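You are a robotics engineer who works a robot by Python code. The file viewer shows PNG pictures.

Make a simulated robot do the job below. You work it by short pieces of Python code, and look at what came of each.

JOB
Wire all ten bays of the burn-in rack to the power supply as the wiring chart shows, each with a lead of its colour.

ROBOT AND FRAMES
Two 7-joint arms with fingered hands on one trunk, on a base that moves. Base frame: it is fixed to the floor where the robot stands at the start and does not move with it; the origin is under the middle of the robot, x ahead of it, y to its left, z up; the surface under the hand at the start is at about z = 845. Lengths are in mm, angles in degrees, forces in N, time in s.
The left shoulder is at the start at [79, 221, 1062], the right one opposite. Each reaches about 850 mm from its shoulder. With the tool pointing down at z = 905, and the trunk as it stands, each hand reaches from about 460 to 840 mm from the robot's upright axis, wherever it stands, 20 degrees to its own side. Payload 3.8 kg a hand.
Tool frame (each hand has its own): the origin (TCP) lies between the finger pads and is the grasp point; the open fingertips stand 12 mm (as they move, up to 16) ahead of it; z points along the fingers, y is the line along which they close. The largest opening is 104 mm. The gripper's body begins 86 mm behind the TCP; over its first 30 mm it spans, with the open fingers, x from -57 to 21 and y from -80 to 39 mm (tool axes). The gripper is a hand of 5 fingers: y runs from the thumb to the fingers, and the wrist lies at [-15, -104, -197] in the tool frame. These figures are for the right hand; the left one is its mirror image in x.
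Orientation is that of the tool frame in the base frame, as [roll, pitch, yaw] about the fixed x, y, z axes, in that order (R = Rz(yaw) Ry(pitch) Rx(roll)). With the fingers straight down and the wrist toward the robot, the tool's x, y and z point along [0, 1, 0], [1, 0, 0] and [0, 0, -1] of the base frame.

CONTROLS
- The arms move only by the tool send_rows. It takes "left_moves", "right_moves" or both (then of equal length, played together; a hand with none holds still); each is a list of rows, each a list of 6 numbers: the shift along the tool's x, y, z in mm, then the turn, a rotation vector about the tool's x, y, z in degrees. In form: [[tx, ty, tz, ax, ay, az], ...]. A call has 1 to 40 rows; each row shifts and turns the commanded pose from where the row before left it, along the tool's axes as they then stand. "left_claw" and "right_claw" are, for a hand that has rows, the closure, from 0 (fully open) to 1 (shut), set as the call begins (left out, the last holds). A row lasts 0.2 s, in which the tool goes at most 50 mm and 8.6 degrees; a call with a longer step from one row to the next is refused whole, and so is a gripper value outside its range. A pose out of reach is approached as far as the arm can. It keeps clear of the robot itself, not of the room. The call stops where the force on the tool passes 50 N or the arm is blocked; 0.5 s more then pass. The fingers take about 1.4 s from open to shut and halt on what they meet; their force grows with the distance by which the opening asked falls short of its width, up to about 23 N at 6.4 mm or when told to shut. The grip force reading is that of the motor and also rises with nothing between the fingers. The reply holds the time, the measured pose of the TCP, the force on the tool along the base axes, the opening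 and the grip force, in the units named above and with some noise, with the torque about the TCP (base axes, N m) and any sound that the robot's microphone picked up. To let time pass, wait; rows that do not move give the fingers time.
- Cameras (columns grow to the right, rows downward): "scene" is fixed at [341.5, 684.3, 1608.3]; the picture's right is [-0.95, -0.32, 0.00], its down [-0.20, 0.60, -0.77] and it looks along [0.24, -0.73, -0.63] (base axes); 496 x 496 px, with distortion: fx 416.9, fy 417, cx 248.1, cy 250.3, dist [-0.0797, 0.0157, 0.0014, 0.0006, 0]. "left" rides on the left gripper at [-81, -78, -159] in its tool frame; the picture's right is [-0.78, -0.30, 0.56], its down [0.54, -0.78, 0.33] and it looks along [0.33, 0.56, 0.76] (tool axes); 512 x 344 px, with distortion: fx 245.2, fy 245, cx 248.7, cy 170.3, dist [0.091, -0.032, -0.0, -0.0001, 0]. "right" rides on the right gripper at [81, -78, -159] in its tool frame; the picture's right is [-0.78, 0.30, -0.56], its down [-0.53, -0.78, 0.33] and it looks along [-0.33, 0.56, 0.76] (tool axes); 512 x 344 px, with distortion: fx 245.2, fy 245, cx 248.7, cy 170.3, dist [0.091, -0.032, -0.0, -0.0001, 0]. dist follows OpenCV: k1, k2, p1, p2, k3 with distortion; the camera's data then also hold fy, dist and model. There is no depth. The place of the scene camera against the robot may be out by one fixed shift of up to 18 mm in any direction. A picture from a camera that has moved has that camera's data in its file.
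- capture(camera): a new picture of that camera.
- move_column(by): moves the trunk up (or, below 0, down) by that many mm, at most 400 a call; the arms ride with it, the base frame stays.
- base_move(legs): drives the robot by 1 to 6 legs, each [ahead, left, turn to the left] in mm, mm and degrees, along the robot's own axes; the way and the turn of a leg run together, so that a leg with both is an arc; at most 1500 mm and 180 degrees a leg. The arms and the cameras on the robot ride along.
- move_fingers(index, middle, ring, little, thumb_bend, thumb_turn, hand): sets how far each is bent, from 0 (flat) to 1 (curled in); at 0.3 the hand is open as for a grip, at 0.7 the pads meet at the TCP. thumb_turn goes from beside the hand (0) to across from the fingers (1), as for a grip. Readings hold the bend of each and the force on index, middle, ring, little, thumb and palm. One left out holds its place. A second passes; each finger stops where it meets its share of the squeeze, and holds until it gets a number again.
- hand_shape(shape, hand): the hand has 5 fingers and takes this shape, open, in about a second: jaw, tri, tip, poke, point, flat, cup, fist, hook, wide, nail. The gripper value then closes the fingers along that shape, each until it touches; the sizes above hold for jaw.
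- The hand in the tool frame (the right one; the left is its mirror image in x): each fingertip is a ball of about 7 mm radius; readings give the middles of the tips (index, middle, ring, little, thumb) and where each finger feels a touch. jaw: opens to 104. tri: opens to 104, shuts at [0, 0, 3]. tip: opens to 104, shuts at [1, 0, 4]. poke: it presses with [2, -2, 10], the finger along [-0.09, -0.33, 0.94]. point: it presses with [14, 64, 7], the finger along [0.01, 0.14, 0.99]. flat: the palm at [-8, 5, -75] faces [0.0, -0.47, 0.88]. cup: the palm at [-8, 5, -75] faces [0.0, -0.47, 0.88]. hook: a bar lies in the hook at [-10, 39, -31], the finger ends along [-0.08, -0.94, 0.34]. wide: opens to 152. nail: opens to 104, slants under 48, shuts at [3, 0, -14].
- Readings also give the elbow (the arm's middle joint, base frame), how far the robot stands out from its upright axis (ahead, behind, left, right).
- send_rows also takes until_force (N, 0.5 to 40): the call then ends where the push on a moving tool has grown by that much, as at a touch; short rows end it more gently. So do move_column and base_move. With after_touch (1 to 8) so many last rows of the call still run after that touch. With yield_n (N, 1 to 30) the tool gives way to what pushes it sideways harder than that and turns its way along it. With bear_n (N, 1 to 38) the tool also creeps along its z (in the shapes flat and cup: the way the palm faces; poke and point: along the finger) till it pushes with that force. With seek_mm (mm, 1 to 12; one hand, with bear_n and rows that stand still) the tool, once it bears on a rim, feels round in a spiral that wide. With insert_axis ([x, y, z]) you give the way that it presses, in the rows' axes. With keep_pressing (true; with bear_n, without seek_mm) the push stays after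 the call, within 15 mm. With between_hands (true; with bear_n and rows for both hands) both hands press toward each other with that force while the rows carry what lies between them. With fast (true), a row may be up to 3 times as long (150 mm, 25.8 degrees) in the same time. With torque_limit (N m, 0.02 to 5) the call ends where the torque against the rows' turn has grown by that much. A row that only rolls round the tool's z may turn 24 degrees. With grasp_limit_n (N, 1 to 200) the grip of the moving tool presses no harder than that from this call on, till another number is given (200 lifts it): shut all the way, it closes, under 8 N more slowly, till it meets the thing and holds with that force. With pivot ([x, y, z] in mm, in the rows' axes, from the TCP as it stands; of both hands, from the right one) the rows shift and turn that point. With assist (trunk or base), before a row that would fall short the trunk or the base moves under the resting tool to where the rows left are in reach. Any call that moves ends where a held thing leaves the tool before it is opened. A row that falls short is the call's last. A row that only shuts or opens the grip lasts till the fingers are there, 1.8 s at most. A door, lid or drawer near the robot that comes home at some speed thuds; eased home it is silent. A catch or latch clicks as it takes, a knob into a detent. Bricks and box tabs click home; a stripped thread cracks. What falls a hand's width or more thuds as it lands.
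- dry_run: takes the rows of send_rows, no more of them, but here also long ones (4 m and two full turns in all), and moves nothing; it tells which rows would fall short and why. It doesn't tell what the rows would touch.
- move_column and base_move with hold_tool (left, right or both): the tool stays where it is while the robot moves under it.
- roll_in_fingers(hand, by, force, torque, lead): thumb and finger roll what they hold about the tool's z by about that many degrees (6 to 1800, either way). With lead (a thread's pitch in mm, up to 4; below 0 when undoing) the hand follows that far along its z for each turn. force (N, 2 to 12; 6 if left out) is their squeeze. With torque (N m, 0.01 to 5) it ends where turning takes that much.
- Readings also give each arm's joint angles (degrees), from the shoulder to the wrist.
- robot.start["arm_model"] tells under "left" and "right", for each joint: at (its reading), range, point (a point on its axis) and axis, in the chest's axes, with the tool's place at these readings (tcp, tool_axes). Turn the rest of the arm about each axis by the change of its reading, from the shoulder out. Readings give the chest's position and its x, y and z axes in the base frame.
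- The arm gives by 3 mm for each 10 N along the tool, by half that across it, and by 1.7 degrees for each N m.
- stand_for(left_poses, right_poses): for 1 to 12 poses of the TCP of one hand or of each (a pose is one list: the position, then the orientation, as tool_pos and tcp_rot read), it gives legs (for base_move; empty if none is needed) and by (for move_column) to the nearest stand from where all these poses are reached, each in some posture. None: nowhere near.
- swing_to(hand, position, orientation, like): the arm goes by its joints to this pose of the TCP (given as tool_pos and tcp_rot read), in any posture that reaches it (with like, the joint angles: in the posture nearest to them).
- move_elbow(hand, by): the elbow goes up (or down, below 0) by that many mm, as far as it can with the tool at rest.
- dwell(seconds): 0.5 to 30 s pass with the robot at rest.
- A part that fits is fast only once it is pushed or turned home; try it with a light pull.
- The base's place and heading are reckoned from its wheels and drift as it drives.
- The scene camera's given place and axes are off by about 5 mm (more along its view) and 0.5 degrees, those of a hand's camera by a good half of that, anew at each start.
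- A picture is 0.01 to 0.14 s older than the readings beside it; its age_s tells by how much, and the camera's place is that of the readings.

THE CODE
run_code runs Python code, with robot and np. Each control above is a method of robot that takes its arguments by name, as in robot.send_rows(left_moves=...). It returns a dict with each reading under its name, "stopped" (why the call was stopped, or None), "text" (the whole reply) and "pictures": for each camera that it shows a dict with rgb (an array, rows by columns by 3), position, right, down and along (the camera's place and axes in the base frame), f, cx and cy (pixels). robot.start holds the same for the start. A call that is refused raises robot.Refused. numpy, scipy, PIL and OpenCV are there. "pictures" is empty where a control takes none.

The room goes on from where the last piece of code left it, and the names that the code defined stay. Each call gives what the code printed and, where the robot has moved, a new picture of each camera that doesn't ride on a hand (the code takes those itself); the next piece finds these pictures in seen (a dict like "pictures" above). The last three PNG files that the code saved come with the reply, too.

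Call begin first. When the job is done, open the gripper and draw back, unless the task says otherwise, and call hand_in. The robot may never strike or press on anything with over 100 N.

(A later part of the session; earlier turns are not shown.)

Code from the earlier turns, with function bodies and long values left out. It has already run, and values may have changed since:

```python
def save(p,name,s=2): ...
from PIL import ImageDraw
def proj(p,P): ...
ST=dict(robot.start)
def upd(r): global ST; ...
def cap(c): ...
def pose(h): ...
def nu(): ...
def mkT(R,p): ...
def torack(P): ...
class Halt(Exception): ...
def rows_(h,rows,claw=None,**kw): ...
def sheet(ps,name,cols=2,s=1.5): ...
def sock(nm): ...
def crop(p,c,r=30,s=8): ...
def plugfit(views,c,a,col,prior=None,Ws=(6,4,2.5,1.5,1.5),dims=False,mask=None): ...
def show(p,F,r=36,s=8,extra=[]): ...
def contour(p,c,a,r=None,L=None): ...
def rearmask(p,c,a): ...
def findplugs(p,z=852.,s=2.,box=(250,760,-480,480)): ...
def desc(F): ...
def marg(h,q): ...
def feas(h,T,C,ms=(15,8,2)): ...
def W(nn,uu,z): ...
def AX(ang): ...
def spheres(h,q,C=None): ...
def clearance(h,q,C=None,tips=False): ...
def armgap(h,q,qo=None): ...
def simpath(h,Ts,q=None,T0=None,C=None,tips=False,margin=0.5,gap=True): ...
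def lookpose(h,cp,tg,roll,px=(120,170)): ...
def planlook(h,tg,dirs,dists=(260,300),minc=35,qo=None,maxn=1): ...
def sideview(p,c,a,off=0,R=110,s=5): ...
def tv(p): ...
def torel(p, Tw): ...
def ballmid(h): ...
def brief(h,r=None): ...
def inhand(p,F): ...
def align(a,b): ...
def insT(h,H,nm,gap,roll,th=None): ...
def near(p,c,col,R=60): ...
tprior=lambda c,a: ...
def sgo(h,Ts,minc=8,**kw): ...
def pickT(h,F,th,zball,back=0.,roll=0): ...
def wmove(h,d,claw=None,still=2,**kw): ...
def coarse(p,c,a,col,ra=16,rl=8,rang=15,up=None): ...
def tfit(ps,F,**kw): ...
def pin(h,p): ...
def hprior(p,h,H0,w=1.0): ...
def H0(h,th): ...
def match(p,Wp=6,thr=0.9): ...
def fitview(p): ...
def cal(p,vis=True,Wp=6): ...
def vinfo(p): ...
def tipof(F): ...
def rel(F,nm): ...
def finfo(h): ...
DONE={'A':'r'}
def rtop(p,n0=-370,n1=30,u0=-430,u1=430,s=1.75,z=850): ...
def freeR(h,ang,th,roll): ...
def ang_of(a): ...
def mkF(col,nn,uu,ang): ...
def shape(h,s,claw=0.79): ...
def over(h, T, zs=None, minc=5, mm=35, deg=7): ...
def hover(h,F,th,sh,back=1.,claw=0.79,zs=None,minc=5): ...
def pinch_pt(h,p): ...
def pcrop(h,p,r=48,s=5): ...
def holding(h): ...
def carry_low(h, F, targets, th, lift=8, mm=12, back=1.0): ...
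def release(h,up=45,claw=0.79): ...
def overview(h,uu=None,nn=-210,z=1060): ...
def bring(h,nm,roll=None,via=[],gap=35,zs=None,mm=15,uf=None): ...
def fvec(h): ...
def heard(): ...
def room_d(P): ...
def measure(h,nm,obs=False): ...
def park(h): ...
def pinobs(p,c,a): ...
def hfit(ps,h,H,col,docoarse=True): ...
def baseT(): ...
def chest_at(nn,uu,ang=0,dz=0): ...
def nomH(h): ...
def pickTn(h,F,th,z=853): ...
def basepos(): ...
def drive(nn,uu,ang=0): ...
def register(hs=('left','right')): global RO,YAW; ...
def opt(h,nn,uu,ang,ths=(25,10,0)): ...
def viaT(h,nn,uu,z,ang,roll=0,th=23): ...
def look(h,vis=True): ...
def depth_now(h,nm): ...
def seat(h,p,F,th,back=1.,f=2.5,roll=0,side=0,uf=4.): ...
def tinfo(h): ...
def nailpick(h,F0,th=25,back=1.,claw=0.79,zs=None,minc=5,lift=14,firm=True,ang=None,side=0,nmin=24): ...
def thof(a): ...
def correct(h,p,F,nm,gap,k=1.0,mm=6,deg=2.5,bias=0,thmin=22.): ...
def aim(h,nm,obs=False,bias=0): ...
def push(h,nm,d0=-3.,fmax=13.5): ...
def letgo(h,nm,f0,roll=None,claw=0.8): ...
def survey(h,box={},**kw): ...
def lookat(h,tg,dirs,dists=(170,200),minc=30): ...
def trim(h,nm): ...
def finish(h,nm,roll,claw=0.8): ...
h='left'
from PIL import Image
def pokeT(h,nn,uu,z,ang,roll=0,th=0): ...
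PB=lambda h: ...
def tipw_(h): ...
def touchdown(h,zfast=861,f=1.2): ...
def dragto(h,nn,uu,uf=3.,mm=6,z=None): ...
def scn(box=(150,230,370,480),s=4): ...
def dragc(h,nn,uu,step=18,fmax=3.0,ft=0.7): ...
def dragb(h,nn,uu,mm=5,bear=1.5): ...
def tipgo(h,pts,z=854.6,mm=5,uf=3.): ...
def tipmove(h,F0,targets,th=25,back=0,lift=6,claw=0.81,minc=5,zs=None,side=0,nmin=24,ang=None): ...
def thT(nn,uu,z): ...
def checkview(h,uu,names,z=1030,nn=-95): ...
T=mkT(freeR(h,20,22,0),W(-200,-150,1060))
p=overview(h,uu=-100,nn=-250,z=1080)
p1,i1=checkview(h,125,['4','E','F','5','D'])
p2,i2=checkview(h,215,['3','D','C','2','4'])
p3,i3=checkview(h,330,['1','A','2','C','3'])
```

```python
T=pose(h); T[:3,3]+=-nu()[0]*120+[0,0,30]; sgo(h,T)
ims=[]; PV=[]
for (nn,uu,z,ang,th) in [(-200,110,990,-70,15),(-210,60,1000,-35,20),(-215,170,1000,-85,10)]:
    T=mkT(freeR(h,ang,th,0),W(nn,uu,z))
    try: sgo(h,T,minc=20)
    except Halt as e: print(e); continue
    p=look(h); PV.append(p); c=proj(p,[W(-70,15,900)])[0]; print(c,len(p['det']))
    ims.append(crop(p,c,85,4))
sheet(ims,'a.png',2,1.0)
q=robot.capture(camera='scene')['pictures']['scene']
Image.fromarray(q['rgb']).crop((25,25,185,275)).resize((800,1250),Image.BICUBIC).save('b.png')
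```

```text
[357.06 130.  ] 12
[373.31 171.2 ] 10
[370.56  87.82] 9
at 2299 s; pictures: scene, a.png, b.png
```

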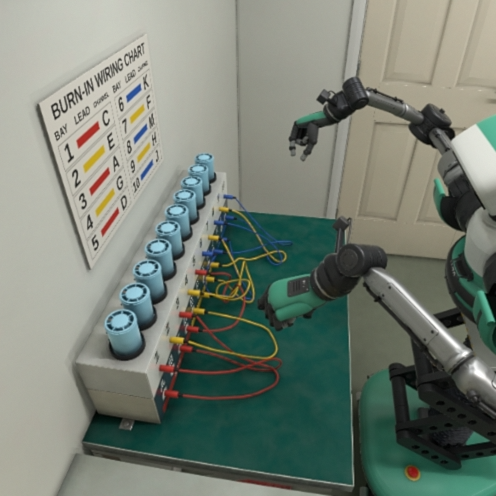

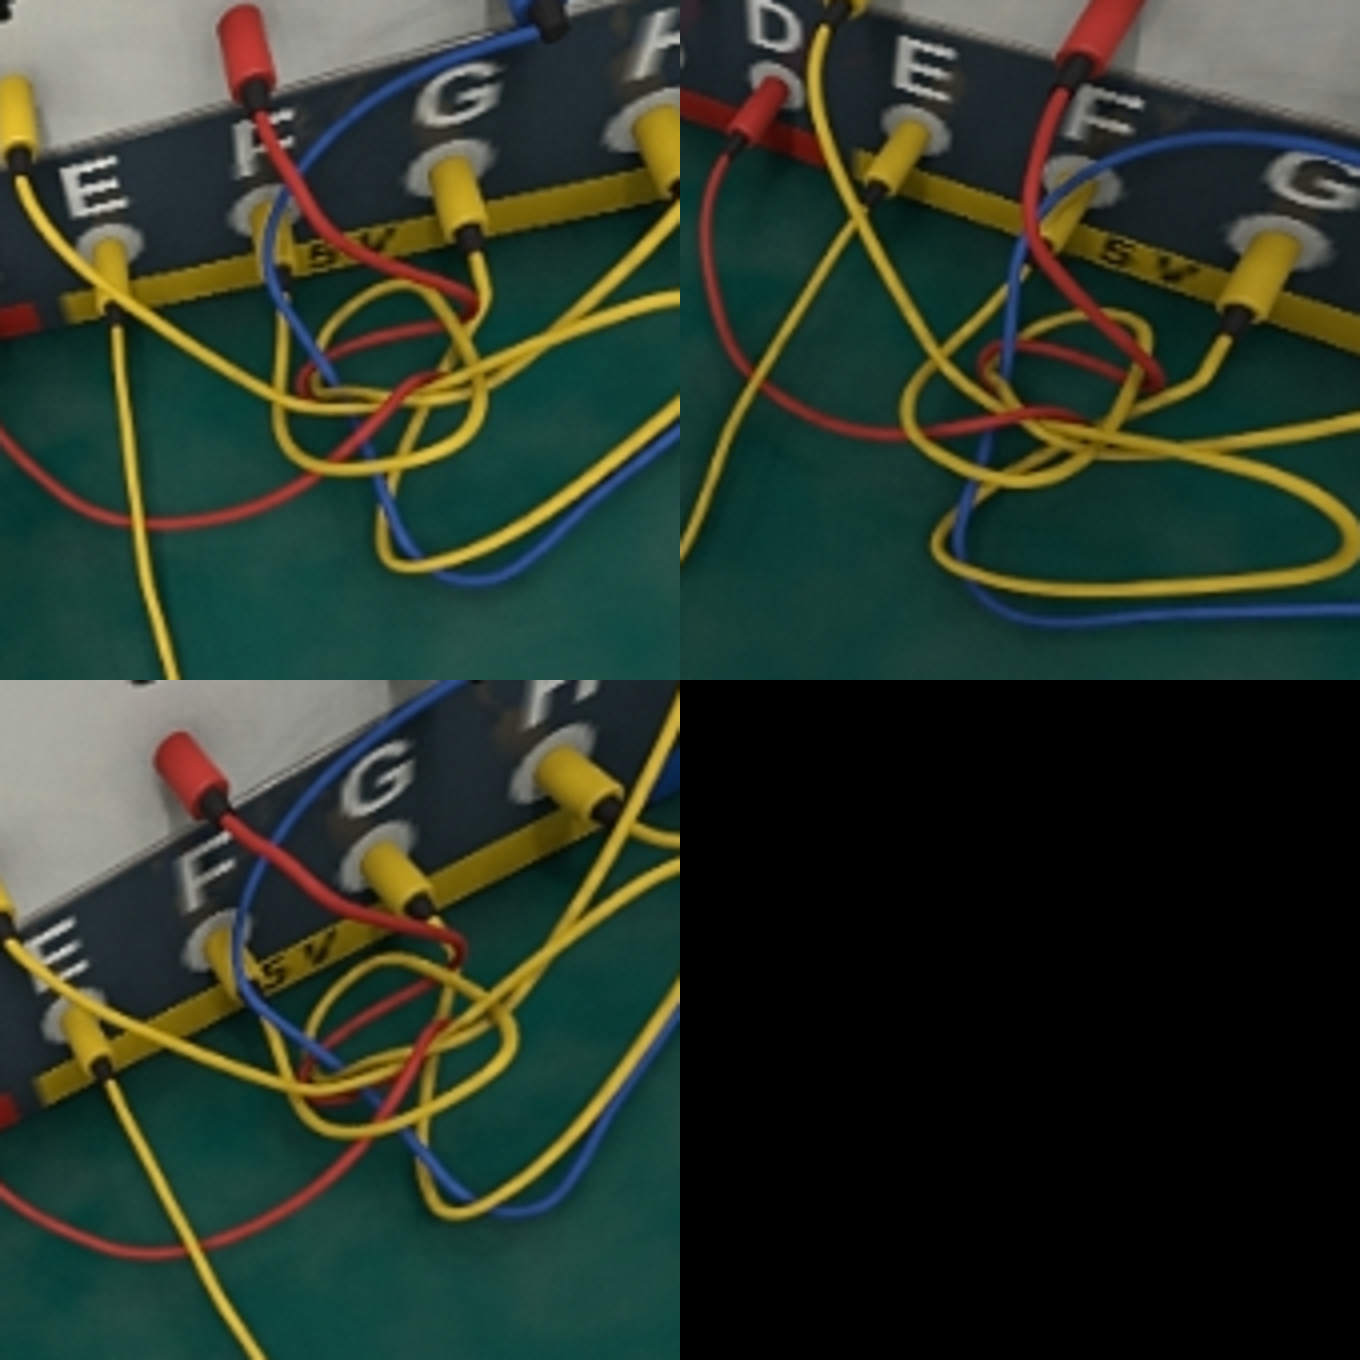

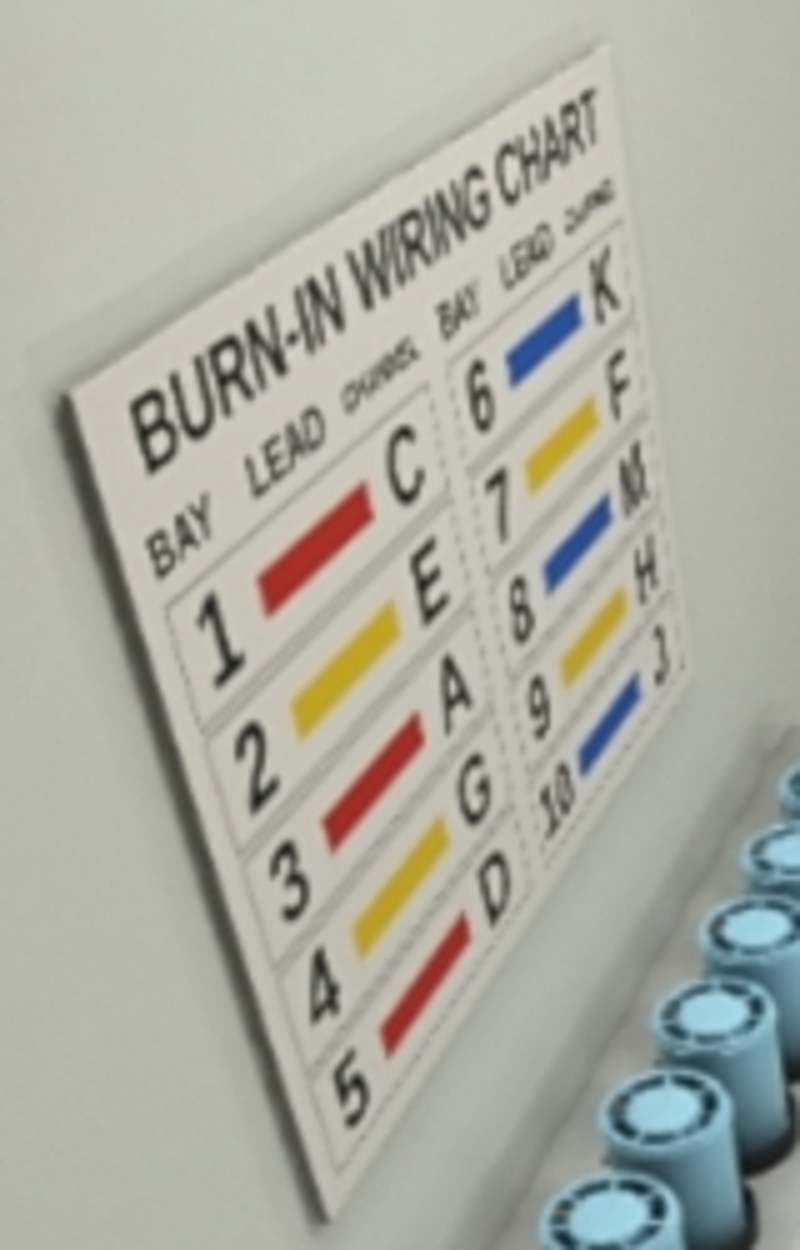

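```python
T=mkT(freeR(h,-50,20,0),W(-270,200,1090)); sgo(h,T)
for hh in ('left','right'):
    upd(robot.hand_shape(shape='jaw',hand=hh)); rows_(hh,[[0]*6]*2,claw=0.0,grasp_limit_n=200)
b=basepos(); r=upd(robot.base_move(legs=[[-220.,0.,0.]])); print(r['stopped'],heard(),basepos())
upd(robot.dwell(seconds=3)); print(heard(),ST['left_width'],ST['right_width'],ST['left_mean force'],ST['right_mean force'])
print(torack(pose('left')[:3,3]),torack(pose('right')[:3,3]))
pl=cap('left'); pr=cap('right'); sheet([pl,pr],'a.png',2,1.45)
scn((70,150,370,480),4).save('b.png')
```

```text
None [] (np.float64(-942.9607706277019), np.float64(-38.780130477486296), np.float64(0.5578274860470409))
[] 96.5 97.4 [0.04, 0.1, 0.03] [0.1, -0.08, -0.05]
[[-486.31  200.55 1091.7 ]] [[-416.76 -370.1  1070.2 ]]
at 2311 s; pictures: scene, a.png, b.png
```

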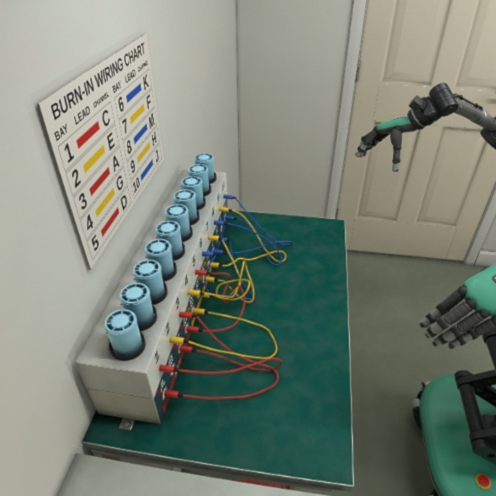

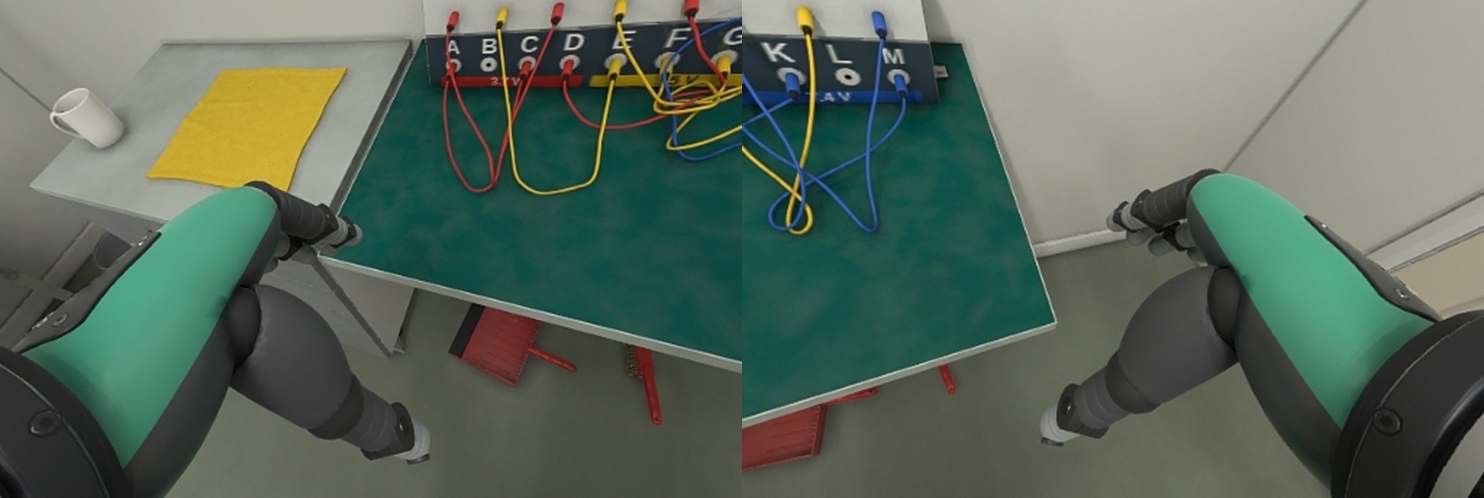

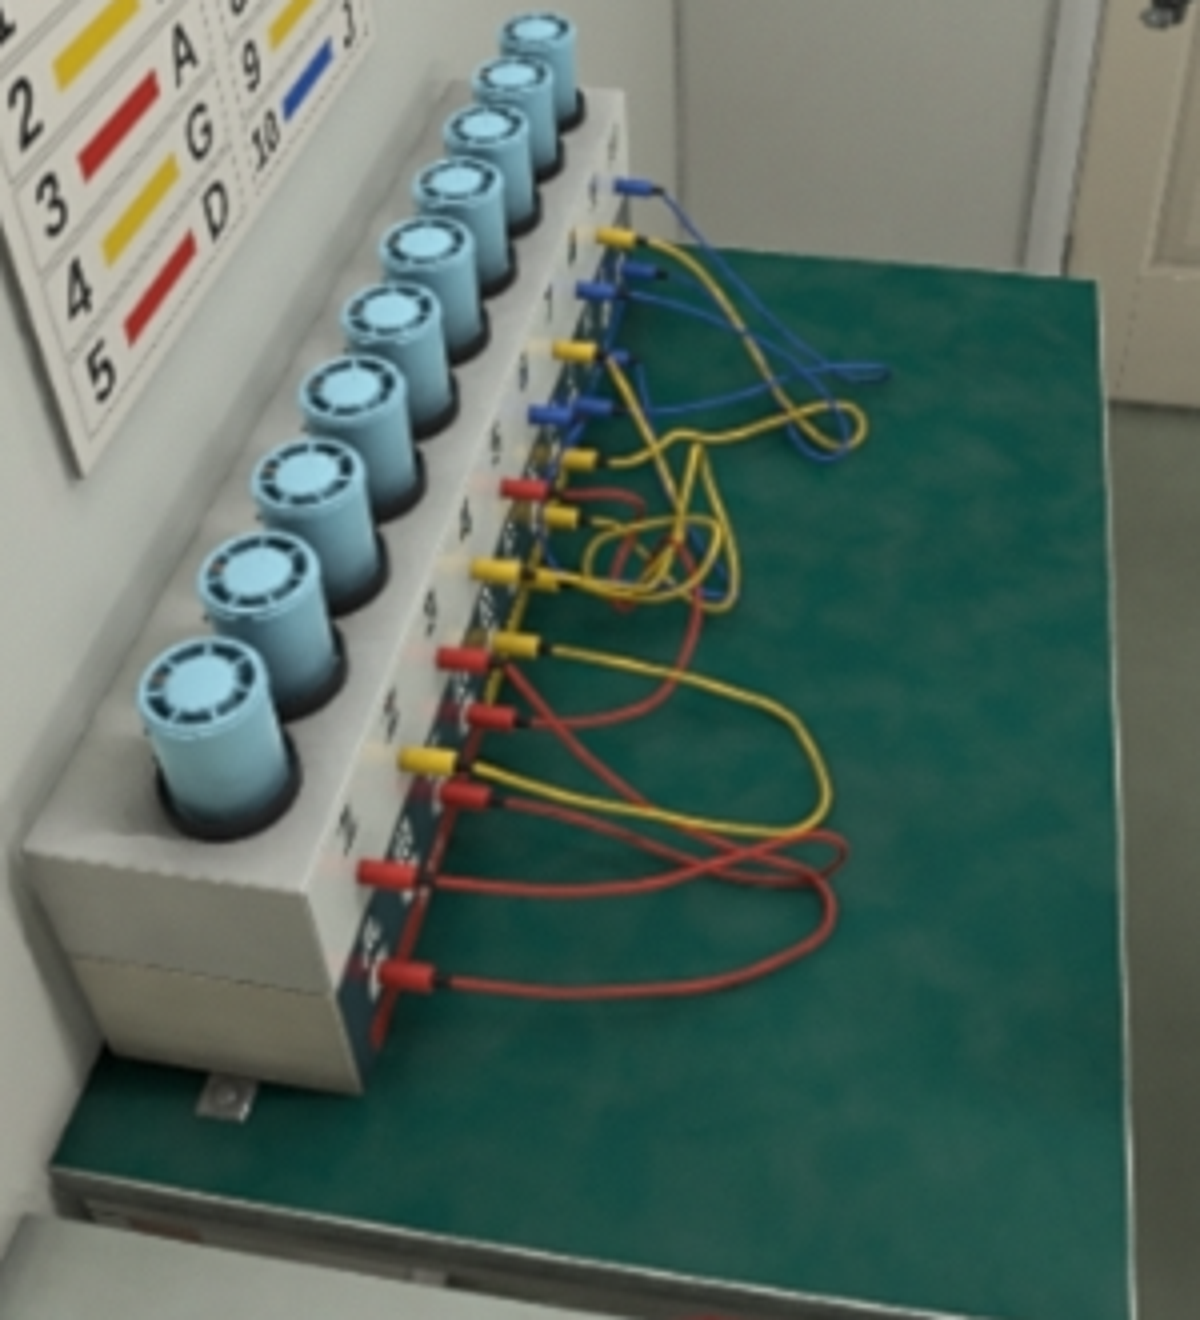

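Request:
hand_in()

```text
Handed in.
```

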